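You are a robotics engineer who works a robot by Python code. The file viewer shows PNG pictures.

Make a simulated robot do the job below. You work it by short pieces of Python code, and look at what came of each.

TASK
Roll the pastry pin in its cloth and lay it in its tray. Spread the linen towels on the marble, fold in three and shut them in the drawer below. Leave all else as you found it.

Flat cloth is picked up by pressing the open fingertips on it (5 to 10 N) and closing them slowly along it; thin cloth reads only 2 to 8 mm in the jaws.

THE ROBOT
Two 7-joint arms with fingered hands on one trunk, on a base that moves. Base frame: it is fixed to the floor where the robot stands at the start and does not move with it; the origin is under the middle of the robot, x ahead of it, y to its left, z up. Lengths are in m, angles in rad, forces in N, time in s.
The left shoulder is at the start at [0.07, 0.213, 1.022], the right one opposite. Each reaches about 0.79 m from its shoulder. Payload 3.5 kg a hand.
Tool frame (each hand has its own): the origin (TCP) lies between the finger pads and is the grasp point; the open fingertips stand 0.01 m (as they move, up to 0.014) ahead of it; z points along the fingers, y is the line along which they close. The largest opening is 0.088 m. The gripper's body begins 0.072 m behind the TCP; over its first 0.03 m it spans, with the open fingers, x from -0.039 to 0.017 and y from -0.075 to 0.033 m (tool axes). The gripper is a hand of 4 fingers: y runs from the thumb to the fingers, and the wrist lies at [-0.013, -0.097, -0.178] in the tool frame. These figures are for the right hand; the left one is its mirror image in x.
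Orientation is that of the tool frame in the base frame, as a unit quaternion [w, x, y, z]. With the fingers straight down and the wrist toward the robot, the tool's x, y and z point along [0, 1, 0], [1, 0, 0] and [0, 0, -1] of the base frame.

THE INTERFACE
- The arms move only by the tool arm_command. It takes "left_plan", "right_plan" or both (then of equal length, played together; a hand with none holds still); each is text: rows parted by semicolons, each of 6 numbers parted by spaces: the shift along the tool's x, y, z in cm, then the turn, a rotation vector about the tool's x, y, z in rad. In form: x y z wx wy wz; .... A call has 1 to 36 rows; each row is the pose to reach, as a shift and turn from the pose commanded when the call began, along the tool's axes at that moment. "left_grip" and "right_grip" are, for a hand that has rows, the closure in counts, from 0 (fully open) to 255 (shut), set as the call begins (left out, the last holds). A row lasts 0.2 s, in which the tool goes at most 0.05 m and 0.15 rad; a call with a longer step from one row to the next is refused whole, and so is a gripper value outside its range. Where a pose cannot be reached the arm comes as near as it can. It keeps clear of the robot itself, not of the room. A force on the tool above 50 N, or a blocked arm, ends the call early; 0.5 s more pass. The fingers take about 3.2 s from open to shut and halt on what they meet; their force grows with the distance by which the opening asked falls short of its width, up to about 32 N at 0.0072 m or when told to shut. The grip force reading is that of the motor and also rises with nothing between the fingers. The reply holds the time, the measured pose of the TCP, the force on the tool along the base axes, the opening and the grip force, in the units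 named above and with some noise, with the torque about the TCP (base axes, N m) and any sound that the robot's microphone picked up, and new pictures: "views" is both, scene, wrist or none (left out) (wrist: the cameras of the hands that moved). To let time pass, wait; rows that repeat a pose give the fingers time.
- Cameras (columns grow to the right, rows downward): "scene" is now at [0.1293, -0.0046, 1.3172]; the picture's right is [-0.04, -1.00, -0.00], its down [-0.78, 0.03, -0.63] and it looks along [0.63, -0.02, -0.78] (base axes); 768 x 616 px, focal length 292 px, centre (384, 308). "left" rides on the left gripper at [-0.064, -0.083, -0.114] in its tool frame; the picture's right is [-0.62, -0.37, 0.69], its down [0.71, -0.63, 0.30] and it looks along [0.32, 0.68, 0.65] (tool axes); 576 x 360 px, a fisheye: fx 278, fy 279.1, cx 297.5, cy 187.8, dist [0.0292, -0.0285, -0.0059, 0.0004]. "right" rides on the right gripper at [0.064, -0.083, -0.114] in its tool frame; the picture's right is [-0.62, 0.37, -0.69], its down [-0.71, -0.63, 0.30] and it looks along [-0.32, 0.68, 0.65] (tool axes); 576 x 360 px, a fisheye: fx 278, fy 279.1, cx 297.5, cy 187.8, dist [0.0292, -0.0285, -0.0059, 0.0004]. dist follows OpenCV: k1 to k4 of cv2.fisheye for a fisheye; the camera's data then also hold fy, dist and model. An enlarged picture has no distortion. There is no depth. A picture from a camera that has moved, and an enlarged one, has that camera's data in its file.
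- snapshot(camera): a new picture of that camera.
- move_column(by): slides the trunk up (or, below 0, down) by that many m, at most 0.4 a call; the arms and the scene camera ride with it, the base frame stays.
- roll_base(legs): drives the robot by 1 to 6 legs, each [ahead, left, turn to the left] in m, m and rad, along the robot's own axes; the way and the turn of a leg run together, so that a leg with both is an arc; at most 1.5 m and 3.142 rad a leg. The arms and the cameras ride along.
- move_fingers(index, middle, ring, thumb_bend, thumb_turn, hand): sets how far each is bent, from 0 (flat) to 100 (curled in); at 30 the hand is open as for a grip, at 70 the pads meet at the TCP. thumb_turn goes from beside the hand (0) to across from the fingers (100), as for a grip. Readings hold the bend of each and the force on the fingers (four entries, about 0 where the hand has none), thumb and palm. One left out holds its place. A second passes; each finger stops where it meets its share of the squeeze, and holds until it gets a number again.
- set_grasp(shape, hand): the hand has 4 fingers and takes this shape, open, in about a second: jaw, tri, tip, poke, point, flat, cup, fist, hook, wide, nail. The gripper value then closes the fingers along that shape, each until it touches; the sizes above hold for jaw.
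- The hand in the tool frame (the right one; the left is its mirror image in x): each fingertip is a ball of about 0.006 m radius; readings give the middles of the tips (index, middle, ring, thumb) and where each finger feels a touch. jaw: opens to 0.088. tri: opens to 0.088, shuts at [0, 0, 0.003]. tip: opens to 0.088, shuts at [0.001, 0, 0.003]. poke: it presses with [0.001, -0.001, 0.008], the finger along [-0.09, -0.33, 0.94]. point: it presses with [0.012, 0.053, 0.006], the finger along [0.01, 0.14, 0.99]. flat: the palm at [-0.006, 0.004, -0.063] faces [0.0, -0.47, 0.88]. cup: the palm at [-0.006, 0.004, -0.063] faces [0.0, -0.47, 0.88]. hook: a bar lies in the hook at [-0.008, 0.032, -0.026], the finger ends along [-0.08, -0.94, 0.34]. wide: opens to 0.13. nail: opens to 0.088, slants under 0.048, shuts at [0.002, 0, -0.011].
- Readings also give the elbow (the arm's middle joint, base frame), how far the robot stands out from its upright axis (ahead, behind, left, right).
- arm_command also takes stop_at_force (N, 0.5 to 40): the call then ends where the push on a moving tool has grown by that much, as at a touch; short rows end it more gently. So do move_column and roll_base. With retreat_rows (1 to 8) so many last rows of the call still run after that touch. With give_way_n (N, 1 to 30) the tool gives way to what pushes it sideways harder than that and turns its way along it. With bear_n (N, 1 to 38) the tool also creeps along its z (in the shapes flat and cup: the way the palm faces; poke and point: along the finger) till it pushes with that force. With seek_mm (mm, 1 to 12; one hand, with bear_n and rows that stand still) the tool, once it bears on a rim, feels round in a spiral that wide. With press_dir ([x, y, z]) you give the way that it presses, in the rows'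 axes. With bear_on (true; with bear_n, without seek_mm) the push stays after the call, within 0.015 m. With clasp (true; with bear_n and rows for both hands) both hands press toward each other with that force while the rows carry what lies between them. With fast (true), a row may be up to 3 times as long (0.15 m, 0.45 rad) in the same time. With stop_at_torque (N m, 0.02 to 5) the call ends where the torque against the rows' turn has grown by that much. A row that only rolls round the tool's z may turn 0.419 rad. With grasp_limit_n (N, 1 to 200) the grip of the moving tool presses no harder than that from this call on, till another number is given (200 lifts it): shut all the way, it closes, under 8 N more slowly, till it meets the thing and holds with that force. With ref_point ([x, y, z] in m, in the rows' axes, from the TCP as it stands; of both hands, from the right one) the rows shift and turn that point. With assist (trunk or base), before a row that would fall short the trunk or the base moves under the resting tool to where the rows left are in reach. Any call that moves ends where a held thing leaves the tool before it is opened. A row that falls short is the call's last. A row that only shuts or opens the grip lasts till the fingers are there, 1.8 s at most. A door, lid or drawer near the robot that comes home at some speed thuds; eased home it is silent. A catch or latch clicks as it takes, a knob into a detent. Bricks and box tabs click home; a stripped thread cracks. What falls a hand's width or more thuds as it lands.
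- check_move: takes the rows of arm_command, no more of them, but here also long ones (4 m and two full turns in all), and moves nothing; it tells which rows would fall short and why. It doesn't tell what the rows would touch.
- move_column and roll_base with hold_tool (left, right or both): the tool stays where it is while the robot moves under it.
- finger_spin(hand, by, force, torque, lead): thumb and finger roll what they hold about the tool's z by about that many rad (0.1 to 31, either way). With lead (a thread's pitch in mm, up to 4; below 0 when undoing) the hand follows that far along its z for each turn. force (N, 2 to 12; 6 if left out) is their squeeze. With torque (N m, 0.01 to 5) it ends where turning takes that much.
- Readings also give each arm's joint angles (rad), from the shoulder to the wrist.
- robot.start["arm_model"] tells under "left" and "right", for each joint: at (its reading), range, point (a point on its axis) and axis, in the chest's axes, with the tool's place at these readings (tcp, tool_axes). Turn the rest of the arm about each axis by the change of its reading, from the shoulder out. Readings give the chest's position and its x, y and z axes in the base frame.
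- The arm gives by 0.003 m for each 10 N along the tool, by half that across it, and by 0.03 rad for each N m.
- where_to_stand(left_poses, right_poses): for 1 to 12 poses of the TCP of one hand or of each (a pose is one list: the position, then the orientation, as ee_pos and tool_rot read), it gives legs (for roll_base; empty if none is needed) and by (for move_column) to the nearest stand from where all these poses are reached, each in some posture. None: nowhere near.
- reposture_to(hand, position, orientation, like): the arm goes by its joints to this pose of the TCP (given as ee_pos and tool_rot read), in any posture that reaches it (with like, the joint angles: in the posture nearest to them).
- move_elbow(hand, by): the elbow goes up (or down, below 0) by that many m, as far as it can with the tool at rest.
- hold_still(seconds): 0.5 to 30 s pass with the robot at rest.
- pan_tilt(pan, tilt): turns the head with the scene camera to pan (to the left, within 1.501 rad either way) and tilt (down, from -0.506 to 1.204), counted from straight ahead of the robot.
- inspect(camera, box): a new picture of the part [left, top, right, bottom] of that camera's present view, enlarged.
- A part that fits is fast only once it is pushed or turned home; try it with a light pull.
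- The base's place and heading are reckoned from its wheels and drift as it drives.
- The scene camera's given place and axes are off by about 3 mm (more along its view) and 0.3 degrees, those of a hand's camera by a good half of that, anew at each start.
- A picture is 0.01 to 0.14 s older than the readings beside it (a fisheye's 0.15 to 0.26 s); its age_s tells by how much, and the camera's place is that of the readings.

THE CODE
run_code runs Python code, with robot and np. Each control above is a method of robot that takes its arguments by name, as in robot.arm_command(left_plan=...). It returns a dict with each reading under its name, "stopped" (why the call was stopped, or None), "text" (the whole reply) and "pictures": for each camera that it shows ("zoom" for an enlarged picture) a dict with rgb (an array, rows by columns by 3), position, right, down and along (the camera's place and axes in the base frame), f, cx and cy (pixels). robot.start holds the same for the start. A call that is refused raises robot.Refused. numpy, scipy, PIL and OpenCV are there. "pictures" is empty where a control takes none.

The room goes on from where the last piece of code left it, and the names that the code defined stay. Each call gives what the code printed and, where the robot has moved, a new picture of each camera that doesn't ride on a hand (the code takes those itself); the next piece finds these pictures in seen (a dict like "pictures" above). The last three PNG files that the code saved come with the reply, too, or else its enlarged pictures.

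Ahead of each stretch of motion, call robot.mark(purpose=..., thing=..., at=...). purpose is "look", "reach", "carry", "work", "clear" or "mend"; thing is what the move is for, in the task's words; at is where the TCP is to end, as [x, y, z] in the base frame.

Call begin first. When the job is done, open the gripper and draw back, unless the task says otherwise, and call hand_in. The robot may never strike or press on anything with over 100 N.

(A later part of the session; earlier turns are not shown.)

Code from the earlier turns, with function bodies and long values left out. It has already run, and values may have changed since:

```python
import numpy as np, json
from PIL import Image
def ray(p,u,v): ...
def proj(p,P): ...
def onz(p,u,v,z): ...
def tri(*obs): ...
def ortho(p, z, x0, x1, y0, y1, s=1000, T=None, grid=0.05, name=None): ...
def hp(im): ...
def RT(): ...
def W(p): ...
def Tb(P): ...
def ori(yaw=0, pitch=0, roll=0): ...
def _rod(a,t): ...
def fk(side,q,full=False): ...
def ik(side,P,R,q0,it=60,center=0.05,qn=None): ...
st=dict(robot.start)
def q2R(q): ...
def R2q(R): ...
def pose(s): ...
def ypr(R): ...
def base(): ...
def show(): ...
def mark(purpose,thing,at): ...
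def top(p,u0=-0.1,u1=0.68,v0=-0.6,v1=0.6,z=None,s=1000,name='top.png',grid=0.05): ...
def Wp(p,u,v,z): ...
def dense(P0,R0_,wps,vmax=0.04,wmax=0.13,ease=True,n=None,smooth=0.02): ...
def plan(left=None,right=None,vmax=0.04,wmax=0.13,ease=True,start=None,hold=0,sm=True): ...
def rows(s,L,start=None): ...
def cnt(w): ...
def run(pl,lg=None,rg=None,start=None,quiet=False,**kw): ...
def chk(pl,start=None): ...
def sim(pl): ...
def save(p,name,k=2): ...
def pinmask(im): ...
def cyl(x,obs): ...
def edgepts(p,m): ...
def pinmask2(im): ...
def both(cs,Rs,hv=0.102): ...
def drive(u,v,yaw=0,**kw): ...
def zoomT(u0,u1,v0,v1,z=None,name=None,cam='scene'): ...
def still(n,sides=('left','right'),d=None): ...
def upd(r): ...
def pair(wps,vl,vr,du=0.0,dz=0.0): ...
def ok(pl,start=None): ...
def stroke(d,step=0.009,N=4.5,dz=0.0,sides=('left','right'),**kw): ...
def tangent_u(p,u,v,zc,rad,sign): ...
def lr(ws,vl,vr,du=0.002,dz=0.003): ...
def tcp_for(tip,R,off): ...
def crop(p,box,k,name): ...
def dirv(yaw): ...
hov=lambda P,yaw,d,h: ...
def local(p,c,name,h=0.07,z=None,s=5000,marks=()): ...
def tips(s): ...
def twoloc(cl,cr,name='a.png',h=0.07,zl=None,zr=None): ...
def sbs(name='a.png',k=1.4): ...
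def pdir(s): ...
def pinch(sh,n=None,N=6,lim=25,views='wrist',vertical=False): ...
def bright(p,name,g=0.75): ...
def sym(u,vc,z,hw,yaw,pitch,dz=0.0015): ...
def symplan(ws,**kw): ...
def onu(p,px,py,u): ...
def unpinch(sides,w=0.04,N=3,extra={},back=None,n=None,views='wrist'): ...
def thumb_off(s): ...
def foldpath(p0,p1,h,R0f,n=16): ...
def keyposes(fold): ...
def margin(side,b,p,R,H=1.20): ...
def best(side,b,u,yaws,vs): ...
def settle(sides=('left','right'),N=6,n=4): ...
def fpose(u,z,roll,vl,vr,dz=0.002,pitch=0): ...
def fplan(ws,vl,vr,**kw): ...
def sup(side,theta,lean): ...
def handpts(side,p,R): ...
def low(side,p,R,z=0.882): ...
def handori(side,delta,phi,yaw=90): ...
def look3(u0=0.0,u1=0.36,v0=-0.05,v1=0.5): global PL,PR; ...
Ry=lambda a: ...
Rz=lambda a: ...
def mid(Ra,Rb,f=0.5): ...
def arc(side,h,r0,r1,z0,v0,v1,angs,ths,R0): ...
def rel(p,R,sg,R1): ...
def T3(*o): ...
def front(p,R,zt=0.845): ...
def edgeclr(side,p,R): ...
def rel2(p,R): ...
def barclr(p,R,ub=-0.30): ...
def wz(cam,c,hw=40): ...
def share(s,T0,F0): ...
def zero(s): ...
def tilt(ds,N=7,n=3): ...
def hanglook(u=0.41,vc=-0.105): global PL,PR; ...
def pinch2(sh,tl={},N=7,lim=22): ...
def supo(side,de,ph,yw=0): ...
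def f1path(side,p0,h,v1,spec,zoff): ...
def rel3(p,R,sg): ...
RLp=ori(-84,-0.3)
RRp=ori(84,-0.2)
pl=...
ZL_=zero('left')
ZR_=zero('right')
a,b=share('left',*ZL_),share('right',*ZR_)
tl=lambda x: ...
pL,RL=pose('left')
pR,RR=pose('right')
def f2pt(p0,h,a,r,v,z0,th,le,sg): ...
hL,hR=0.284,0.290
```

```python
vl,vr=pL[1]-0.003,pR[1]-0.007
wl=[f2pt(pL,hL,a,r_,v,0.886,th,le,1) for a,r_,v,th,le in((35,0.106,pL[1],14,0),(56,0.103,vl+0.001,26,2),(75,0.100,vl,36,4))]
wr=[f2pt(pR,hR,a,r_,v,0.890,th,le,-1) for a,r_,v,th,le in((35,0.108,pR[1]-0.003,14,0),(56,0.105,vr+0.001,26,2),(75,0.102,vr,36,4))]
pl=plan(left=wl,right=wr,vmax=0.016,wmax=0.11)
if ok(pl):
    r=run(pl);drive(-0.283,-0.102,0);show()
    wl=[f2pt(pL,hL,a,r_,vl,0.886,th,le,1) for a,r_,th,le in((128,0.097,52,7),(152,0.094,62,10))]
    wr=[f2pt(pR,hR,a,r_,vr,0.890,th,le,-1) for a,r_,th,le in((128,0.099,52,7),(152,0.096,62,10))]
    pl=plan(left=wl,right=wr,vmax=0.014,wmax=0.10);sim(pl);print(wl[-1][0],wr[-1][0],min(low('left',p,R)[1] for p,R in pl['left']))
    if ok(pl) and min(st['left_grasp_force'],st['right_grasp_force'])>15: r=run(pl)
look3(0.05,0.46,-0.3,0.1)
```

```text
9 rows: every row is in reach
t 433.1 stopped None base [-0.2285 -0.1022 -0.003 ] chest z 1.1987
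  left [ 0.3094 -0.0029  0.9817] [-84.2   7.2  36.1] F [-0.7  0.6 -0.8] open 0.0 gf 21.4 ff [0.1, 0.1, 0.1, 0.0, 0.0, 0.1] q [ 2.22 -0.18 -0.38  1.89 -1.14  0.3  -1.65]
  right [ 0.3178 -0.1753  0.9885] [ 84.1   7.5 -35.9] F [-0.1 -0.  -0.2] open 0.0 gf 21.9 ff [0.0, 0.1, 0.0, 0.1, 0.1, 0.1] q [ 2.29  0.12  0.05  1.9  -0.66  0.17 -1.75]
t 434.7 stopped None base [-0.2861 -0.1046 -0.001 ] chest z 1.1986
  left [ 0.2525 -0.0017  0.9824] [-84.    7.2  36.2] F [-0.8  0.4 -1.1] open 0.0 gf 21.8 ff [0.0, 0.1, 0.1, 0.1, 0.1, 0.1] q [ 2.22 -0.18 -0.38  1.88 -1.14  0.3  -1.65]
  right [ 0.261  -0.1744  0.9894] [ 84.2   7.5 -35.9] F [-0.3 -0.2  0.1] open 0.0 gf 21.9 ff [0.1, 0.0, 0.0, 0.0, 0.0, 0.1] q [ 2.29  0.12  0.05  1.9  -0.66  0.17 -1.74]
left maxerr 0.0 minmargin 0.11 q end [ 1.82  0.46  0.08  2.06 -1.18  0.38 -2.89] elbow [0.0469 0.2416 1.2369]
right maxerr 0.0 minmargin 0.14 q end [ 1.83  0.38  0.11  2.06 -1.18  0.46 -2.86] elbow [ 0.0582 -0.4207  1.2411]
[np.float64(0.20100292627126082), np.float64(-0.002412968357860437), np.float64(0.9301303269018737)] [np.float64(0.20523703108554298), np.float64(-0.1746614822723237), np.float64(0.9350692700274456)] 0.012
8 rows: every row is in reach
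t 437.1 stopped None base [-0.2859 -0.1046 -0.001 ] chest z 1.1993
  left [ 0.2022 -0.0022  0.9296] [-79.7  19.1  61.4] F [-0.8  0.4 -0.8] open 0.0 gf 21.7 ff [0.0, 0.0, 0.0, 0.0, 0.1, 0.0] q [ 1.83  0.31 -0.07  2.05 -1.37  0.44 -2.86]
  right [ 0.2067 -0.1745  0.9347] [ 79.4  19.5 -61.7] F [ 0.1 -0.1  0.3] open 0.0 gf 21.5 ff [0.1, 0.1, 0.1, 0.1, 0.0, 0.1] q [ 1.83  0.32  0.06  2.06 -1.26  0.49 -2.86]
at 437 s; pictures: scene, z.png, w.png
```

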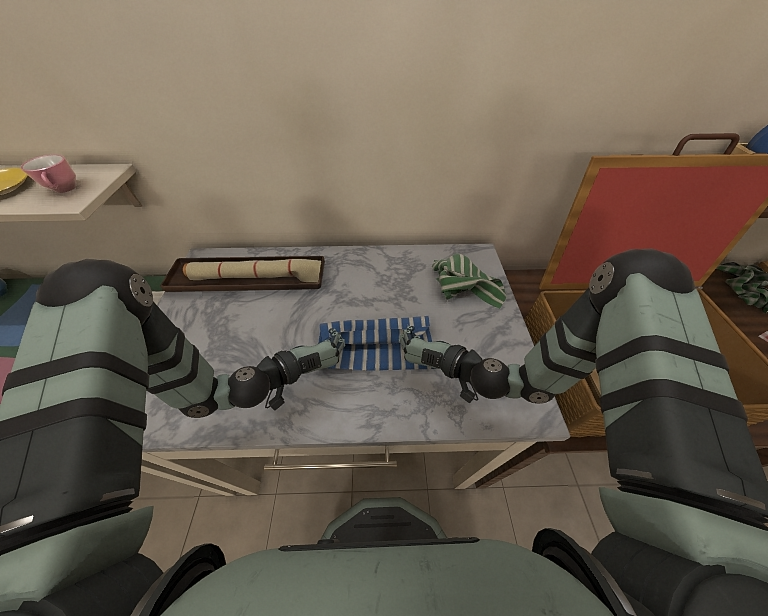

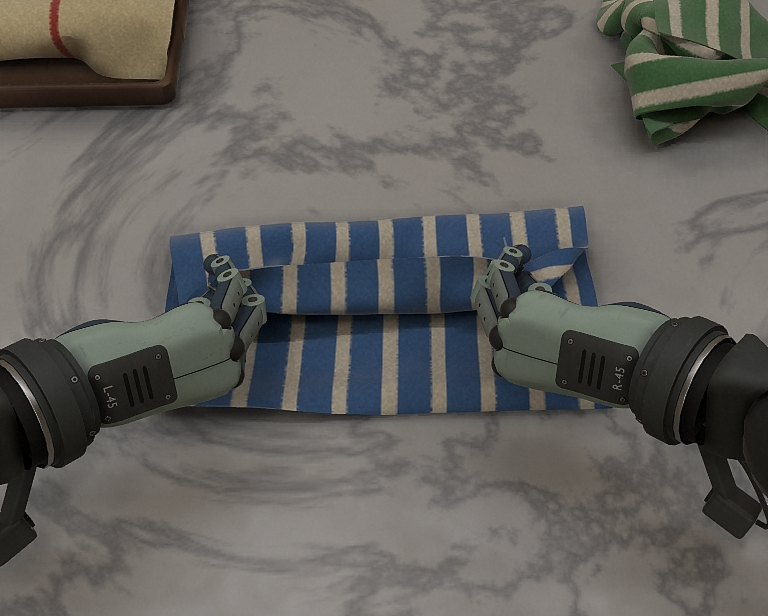

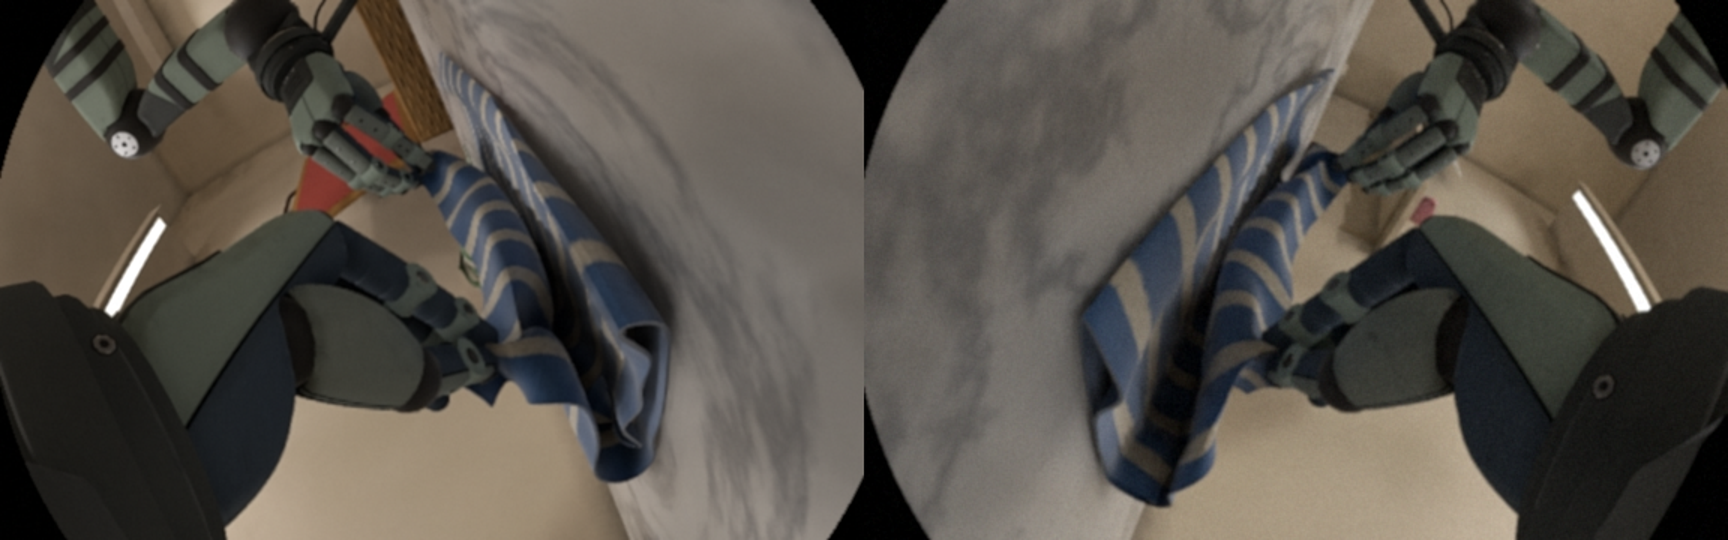

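```python
pL,RL=pose('left');pR,RR=pose('right')
pl=plan(left=[(pL+[-0.009,0,0.001],RL)],right=[(pR+[-0.012,0,0.001],RR)],vmax=0.006);sim(pl)
if ok(pl):
    r=run(pl,quiet=True)
    pL,RL=pose('left');pR,RR=pose('right')
    mark('clear','blue linen towel',pL+[-0.02,0.03,0.05])
    def rel4(p,R,sg,R1):
        L=[(p+np.array([-0.0005*i,sg*0.003*i,0.0005*i]),R) for i in range(1,6)];p1=L[-1][0]
        for f,d in((0.15,[-0.006,0.003,0.005]),(0.35,[-0.014,0.008,0.014]),(0.6,[-0.02,0.016,0.027]),(0.85,[-0.022,0.026,0.04]),(1,[-0.022,0.032,0.046])):
            L.append((p1+np.array(d)*[1,sg,1],mid(R,R1,f)))
        return L
    pl={'left':rel4(pL,RL,1,Ry(-34)@ori(-82,5)),'right':rel4(pR,RR,-1,Ry(-34)@ori(82,5))}
    if ok(pl): r=run(pl,lg=0.032,rg=0.032)
look3(0.05,0.46,-0.3,0.1)
```

```text
left maxerr 0.0 minmargin 0.07 q end [ 1.82  0.49  0.08  2.1  -1.18  0.37 -2.94] elbow [0.0462 0.2478 1.2351]
right maxerr 0.0 minmargin 0.07 q end [ 1.81  0.42  0.13  2.1  -1.19  0.46 -2.93] elbow [ 0.0571 -0.43    1.2361]
4 rows: every row is in reach
10 rows: every row is in reach
t 440.7 stopped None base [-0.2859 -0.1046 -0.001 ] chest z 1.199
  left [0.1681 0.0453 0.9786] [-80.4  10.4  33.6] F [-0.5  0.5 -0.6] open 0.0337 gf 0.0 ff [0.0, 0.0, 0.0, 0.0, 0.1, 0.0] q [ 2.38  0.37 -0.19  2.26 -0.83  0.16 -2.12]
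  right [ 0.1698 -0.2219  0.9843] [ 80.   10.3 -33.5] F [-0.  -0.3  0.2] open 0.0326 gf 0.1 ff [0.0, 0.0, 0.0, 0.0, 0.1, 0.1] q [ 2.38  0.27 -0.13  2.28 -0.82  0.26 -2.04]
at 441 s; pictures: scene, z.png, w.png
```

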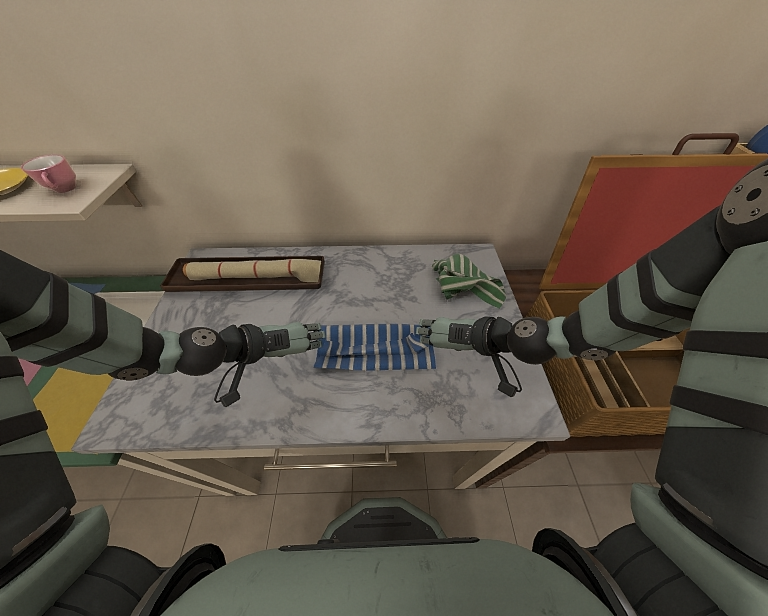

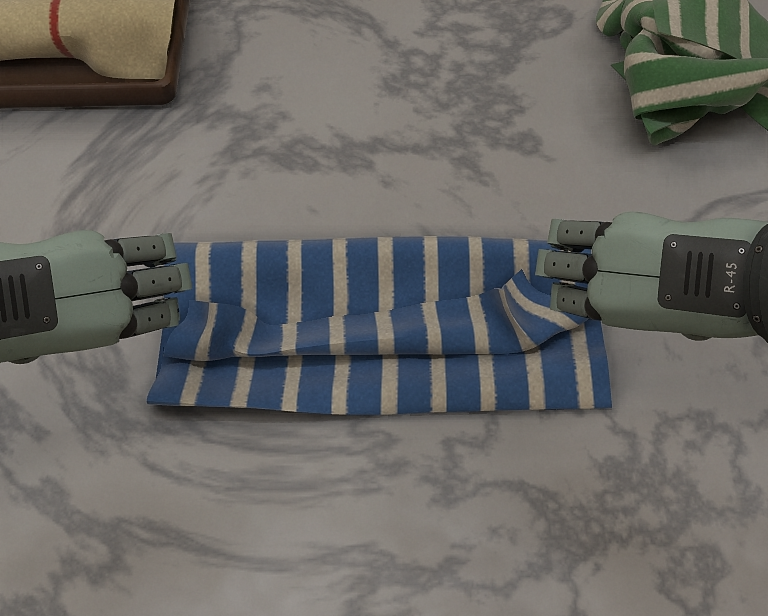

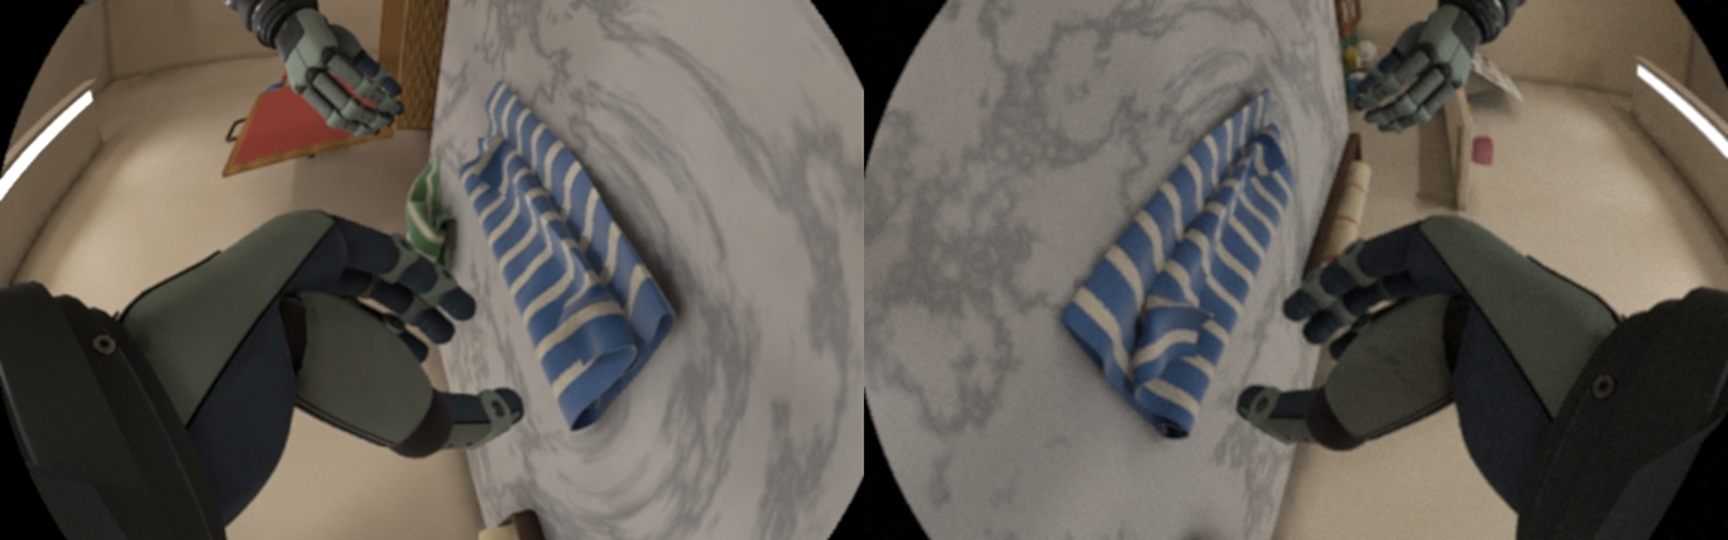

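```python
q=zoomT(0.12,0.32,-0.28,0.08)
im=top(q,0.12,0.32,-0.27,0.07,z=0.888,s=3800,name='c.png',grid=0.02)
c=robot.inspect(camera='left',box=[310,150,460,300])['pictures']['zoom'];d=robot.inspect(camera='right',box=[120,150,270,300])['pictures']['zoom']
Image.fromarray(np.hstack([c['rgb'],d['rgb']])).save('b.png')
```

```text
at 441 s; pictures: c.png, b.png
```

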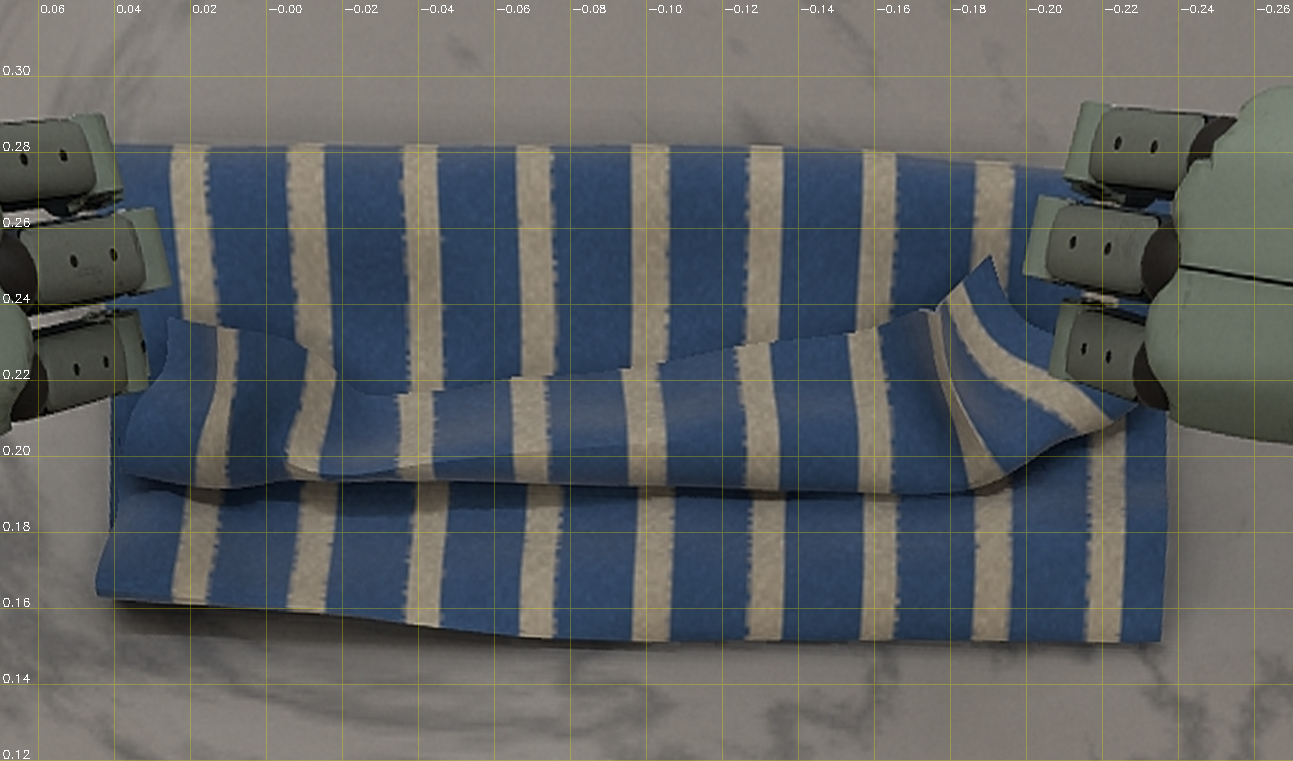

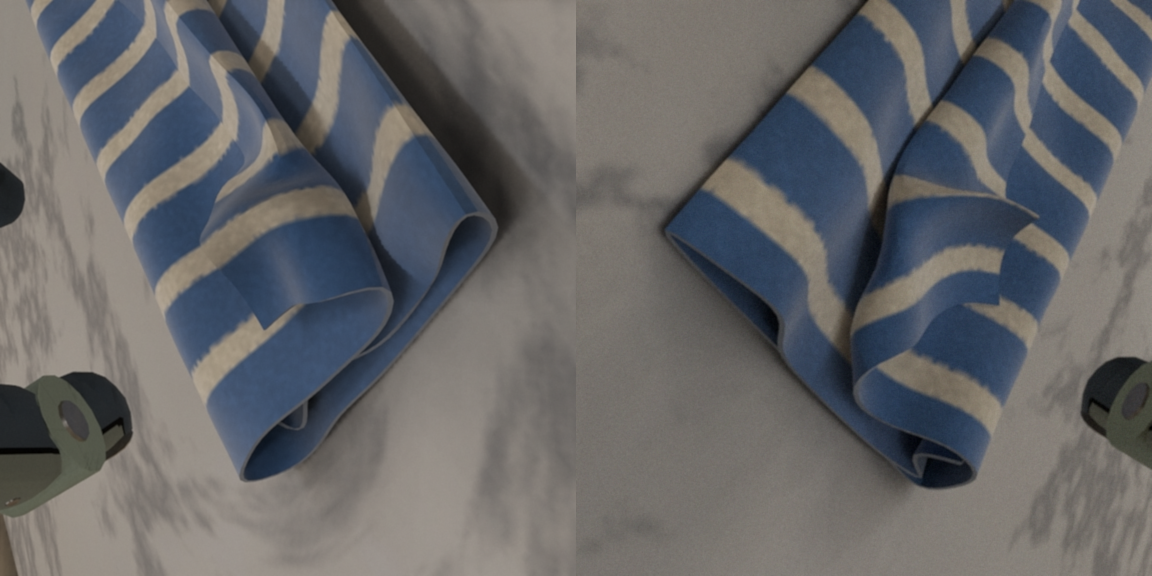

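```python
RWl=ori(-35,-8);RWr=ori(35,-8)
pL,RL=pose('left');pR,RR=pose('right')
wl=[([0.235,0.012,0.96],mid(RL,RWl,0.7)),([0.268,0.004,0.925],RWl),([0.262,0.004,0.902],RWl),([0.235,0.005,0.899],RWl),([0.18,0.008,0.900],RWl),([0.125,0.012,0.904],RWl),([0.112,0.02,0.935],RWl)]
wr=[([0.24,-0.195,0.965],mid(RR,RWr,0.7)),([0.276,-0.184,0.931],RWr),([0.270,-0.184,0.908],RWr),([0.24,-0.187,0.904],RWr),([0.182,-0.194,0.904],RWr),([0.125,-0.202,0.906],RWr),([0.112,-0.21,0.94],RWr)]
pl=plan(left=wl,right=wr,vmax=0.016,wmax=0.14);sim(pl)
mark('mend','blue linen towel',[0.125,0.012,0.904])
if ok(pl): r=run(pl,lg=0.014,rg=0.014)
look3(0.05,0.4,-0.3,0.1)
```

```text
left maxerr 0.0 minmargin 0.2 q end [ 2.26  0.53  0.59  2.31  0.46  0.31 -0.69] elbow [0.003  0.2463 1.3479]
right maxerr 0.0 minmargin 0.2 q end [ 2.23  0.53  0.68  2.31  0.54  0.31 -0.64] elbow [ 0.0092 -0.4466  1.3434]
24 rows: every row is in reach
t 445.8 stopped None base [-0.2859 -0.1046 -0.001 ] chest z 1.1991
  left [0.1124 0.0194 0.9354] [-35.   -7.7   0.2] F [-0.8  0.5 -0.4] open 0.0138 gf 0.0 ff [0.1, 0.1, 0.1, 0.0, 0.0, 0.0] q [ 2.46  0.02  0.12  2.33 -0.18  0.31 -0.57]
  right [ 0.1116 -0.21    0.9393] [35.4 -8.  -0.1] F [-0.  -0.2 -0.1] open 0.0156 gf 0.0 ff [0.1, 0.1, 0.1, 0.0, 0.0, 0.0] q [ 2.48 -0.03  0.14  2.33 -0.18  0.3  -0.51]
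at 446 s; pictures: scene, z.png, w.png
```

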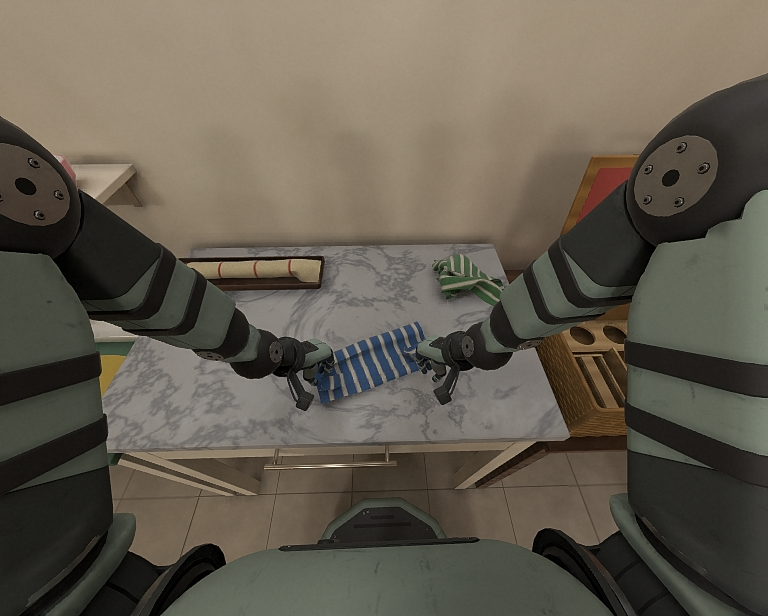

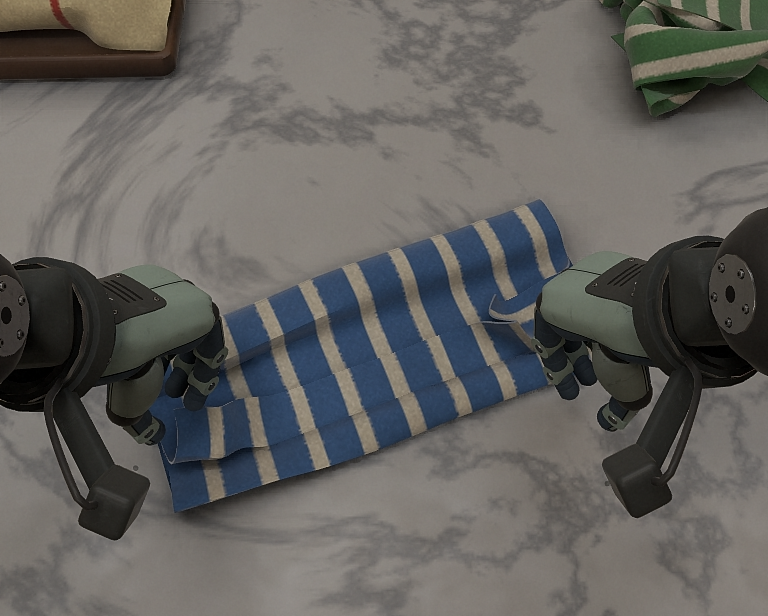

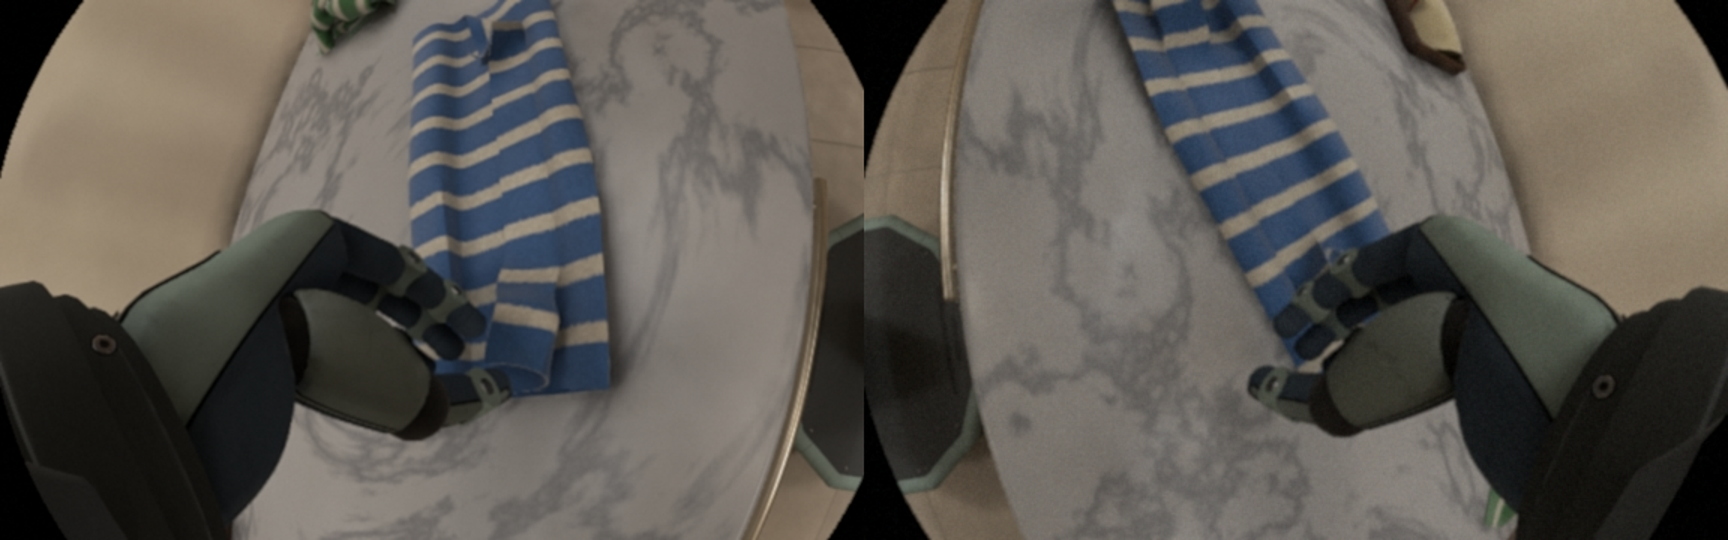

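```python
q=zoomT(0.05,0.32,-0.26,0.08)
im=top(q,0.05,0.32,-0.26,0.08,z=0.886,s=3600,name='c.png',grid=0.02)
c=robot.inspect(camera='left',box=[280,150,420,290])['pictures']['zoom'];d=robot.inspect(camera='left',box=[270,0,380,90])['pictures']['zoom'];e=robot.inspect(camera='right',box=[220,120,360,260])['pictures']['zoom']
Image.fromarray(np.hstack([c['rgb'],d['rgb'],e['rgb']])).save('b.png')
a=robot.inspect(camera='scene',box=[305,355,365,410])['pictures']['zoom'];b=robot.inspect(camera='scene',box=[385,320,445,375])['pictures']['zoom']
Image.fromarray(np.hstack([a['rgb'],b['rgb']])).save('a.png')
```

```text
at 446 s; pictures: c.png, b.png, a.png
```

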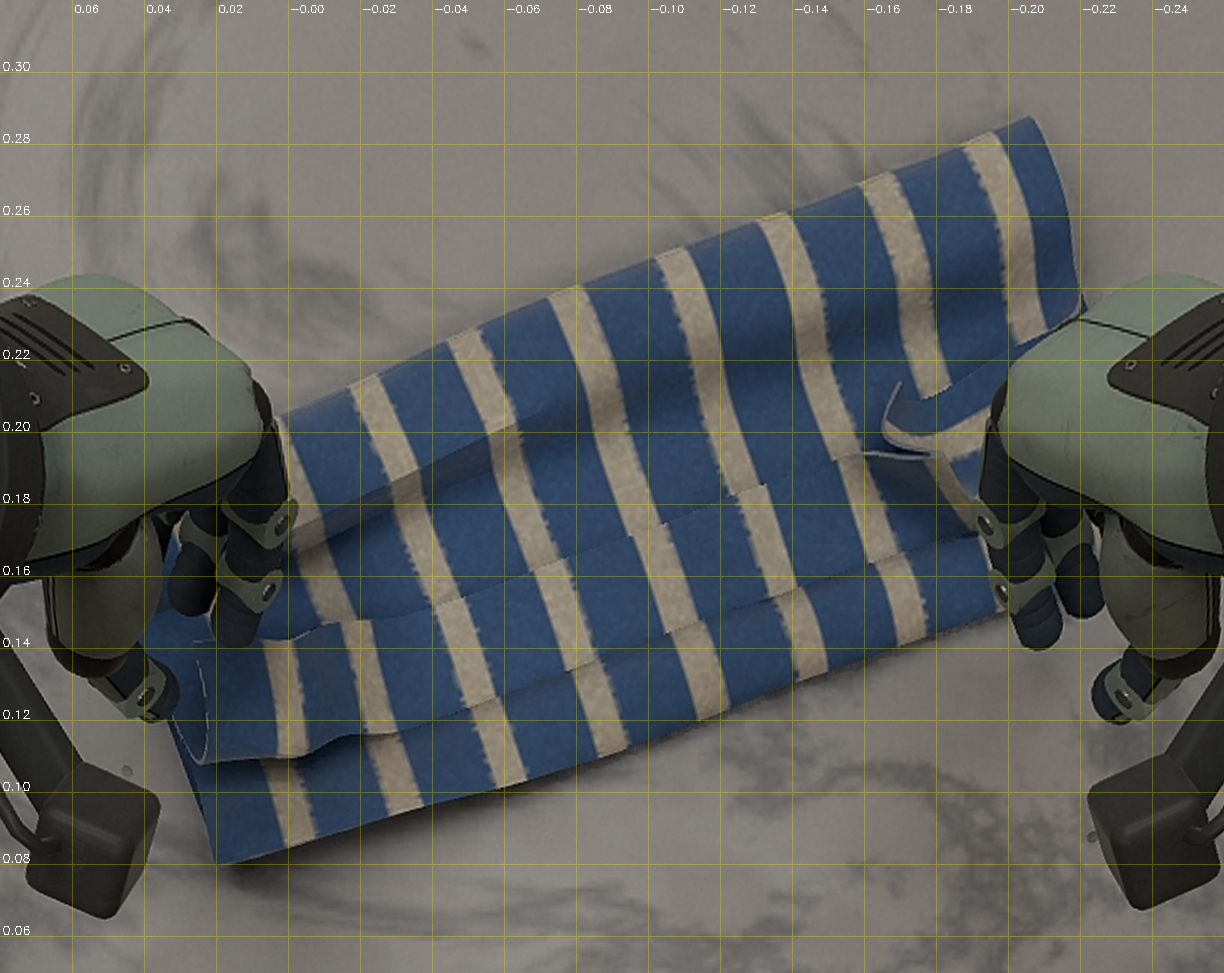

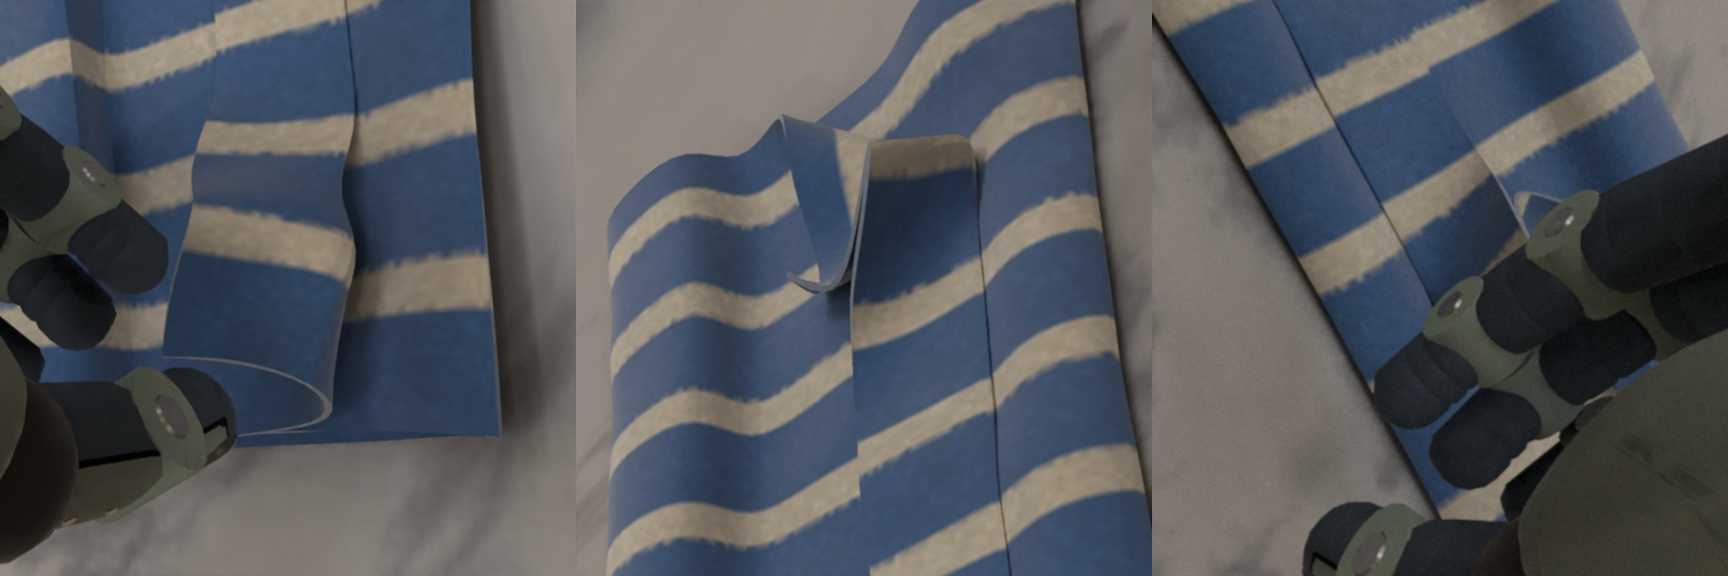

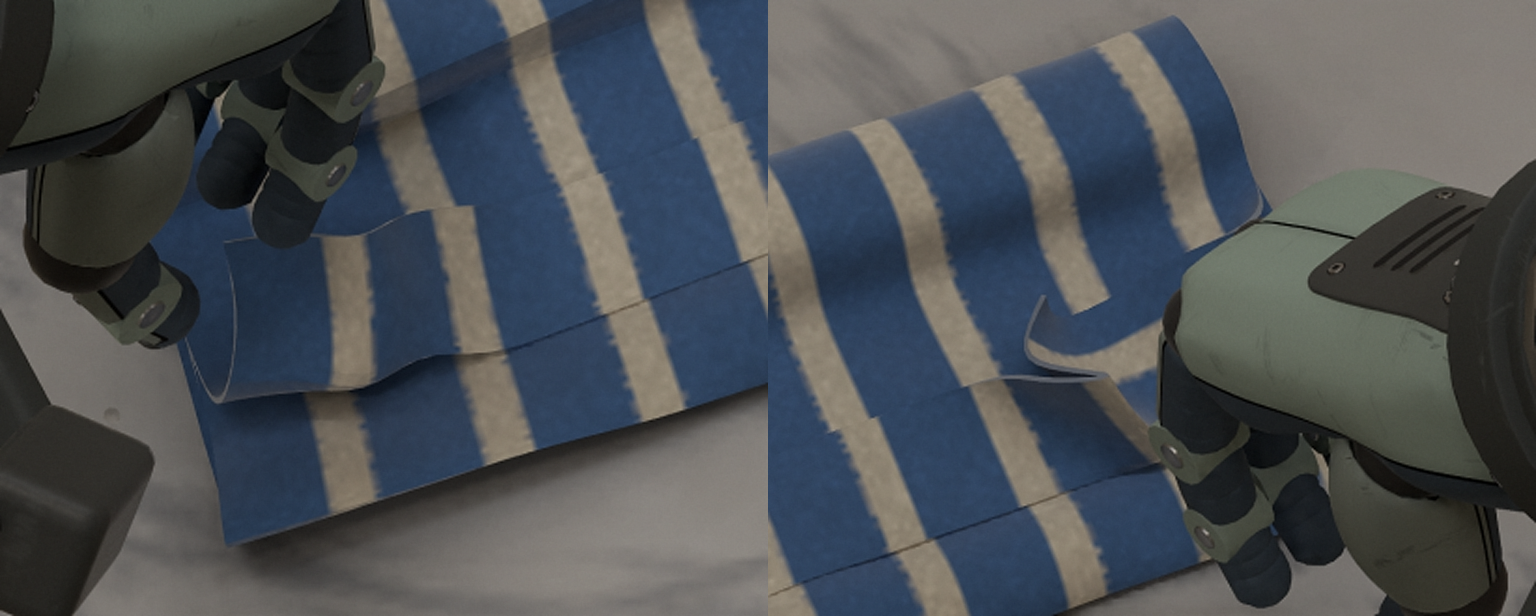

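```python
RLh=ori(-70,-0.3);RRh=ori(108,-0.2)
pl=plan(left=[([0.13,-0.004,0.928],RLh)],right=[([0.15,-0.20,0.948],ori(75,-3)),([0.183,-0.183,0.94],RRh)],vmax=0.02,wmax=0.14);sim(pl)
mark('mend','blue linen towel',[0.13,-0.008,0.892])
if ok(pl): r=run(pl,lg=0.032,rg=0.036)
look3(0.05,0.35,-0.28,0.08)
twoloc((0.135,-0.005),(0.19,-0.18),zl=0.886,zr=0.889,h=0.06);print(tips('left'),tips('right'))
```

```text
left maxerr 0.0 minmargin 0.2 q end [ 2.26  0.43  0.32  2.12 -0.11 -0.04 -1.37] elbow [0.0128 0.2272 1.3493]
right maxerr 0.0 minmargin 0.22 q end [ 2.12  0.23  0.31  1.61 -0.3  -0.73 -1.69] elbow [ 0.0471 -0.3732  1.3272]
11 rows: every row is in reach
t 448.5 stopped None base [-0.2859 -0.1046 -0.001 ] chest z 1.1994
  left [ 0.1299 -0.0034  0.9277] [-70.   -0.   -0.2] F [-0.6  0.3 -0.5] open 0.0311 gf 0.0 ff [0.1, 0.0, 0.0, 0.0, 0.0, 0.1] q [ 2.31  0.18  0.06  2.13 -0.46 -0.01 -1.28]
  right [ 0.1835 -0.1826  0.9401] [108.  -0.   0.] F [ 0.  -0.4 -0.1] open 0.0364 gf 0.0 ff [0.0, 0.0, 0.0, 0.1, 0.0, 0.1] q [ 2.14  0.08  0.09  1.59 -0.64 -0.67 -1.52]
[[ 0.1328 -0.0257  0.9246]
 [ 0.1454 -0.0213  0.9243]
 [ 0.1591 -0.0162  0.9279]
 [ 0.1212  0.0183  0.9244]] [[ 0.1714 -0.1612  0.937 ]
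 [ 0.1842 -0.157   0.9378]
 [ 0.1973 -0.1518  0.9401]
 [ 0.1908 -0.2065  0.938 ]]
at 448 s; pictures: scene, z.png, w.png, a.png
```

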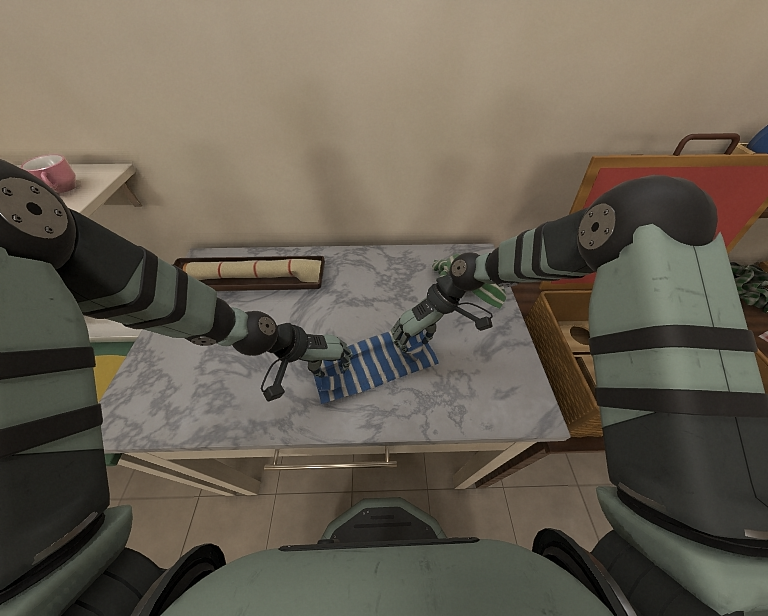

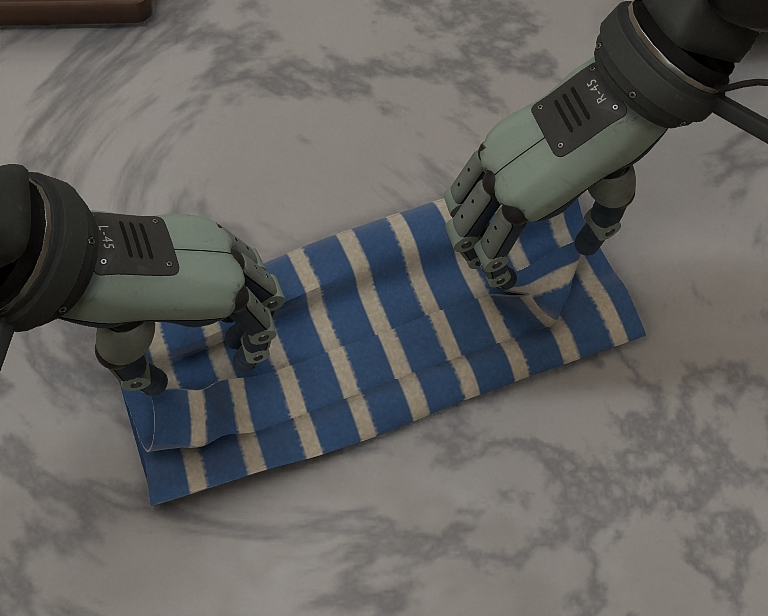

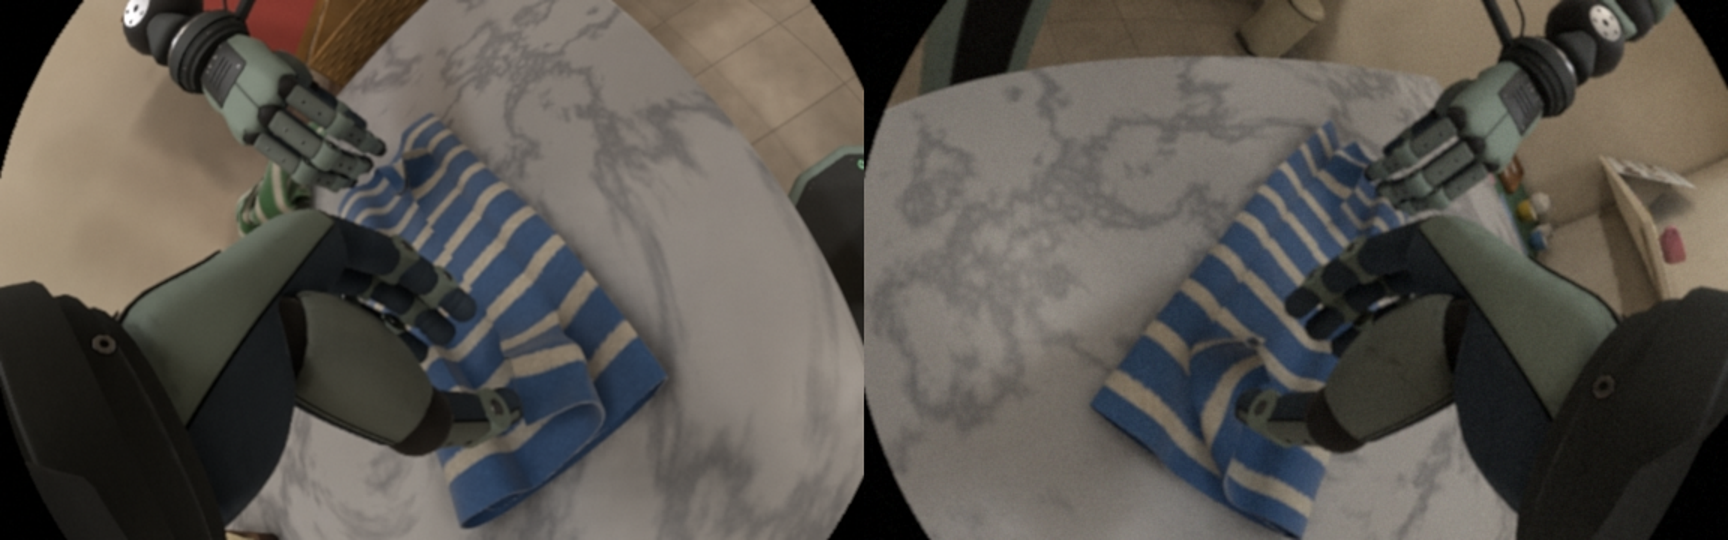

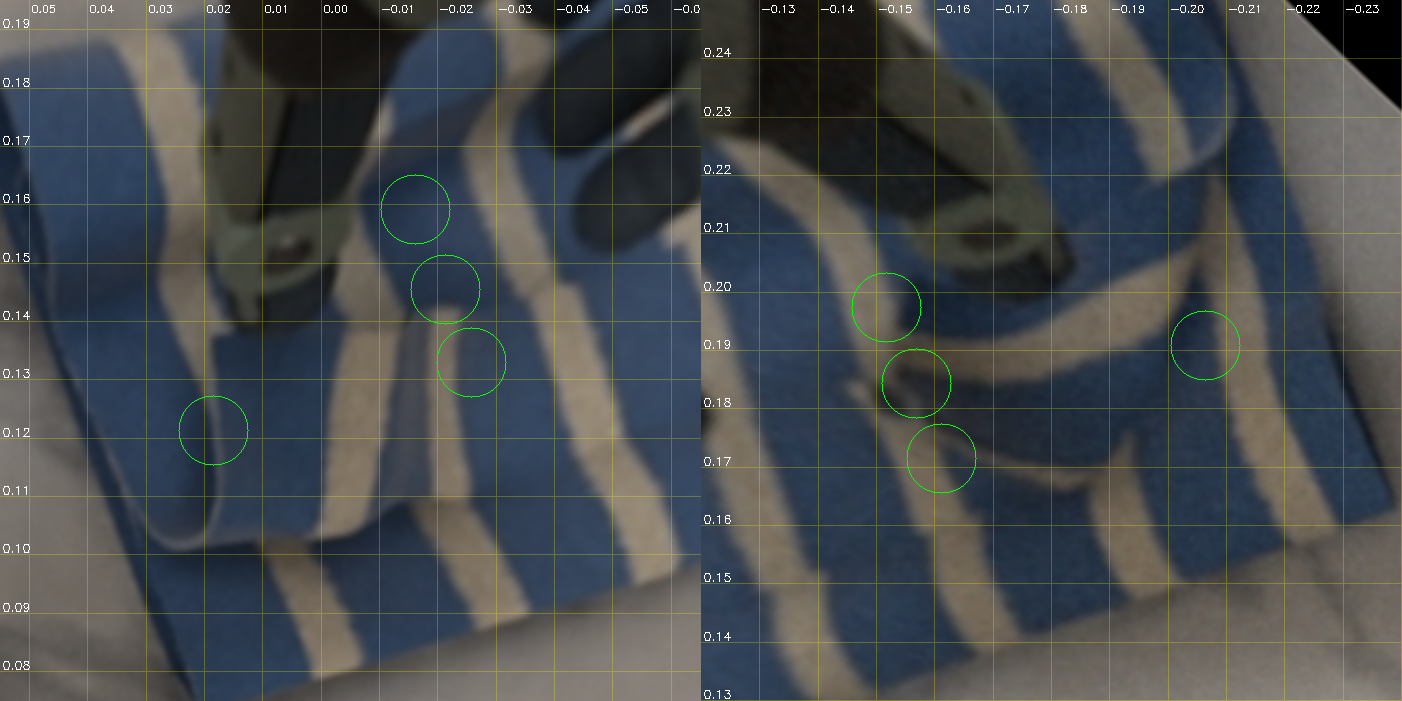

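```python
show();print(base())
look3(0.0,0.60,-0.52,0.15)
P=robot.snapshot(camera='scene')['pictures']['scene'];top(P)
```

```text
t 448.5 stopped None base [-0.2859 -0.1046 -0.001 ] chest z 1.1994
  left [ 0.1299 -0.0034  0.9277] [-70.   -0.   -0.2] F [-0.6  0.3 -0.5] open 0.0311 gf 0.0 ff [0.1, 0.0, 0.0, 0.0, 0.0, 0.1] q [ 2.31  0.18  0.06  2.13 -0.46 -0.01 -1.28]
  right [ 0.1835 -0.1826  0.9401] [108.  -0.   0.] F [ 0.  -0.4 -0.1] open 0.0364 gf 0.0 ff [0.0, 0.0, 0.0, 0.1, 0.0, 0.1] q [ 2.14  0.08  0.09  1.59 -0.64 -0.67 -1.52]
[-0.2859 -0.1046 -0.001 ]
at 448 s; pictures: z.png, w.png, top.png
```

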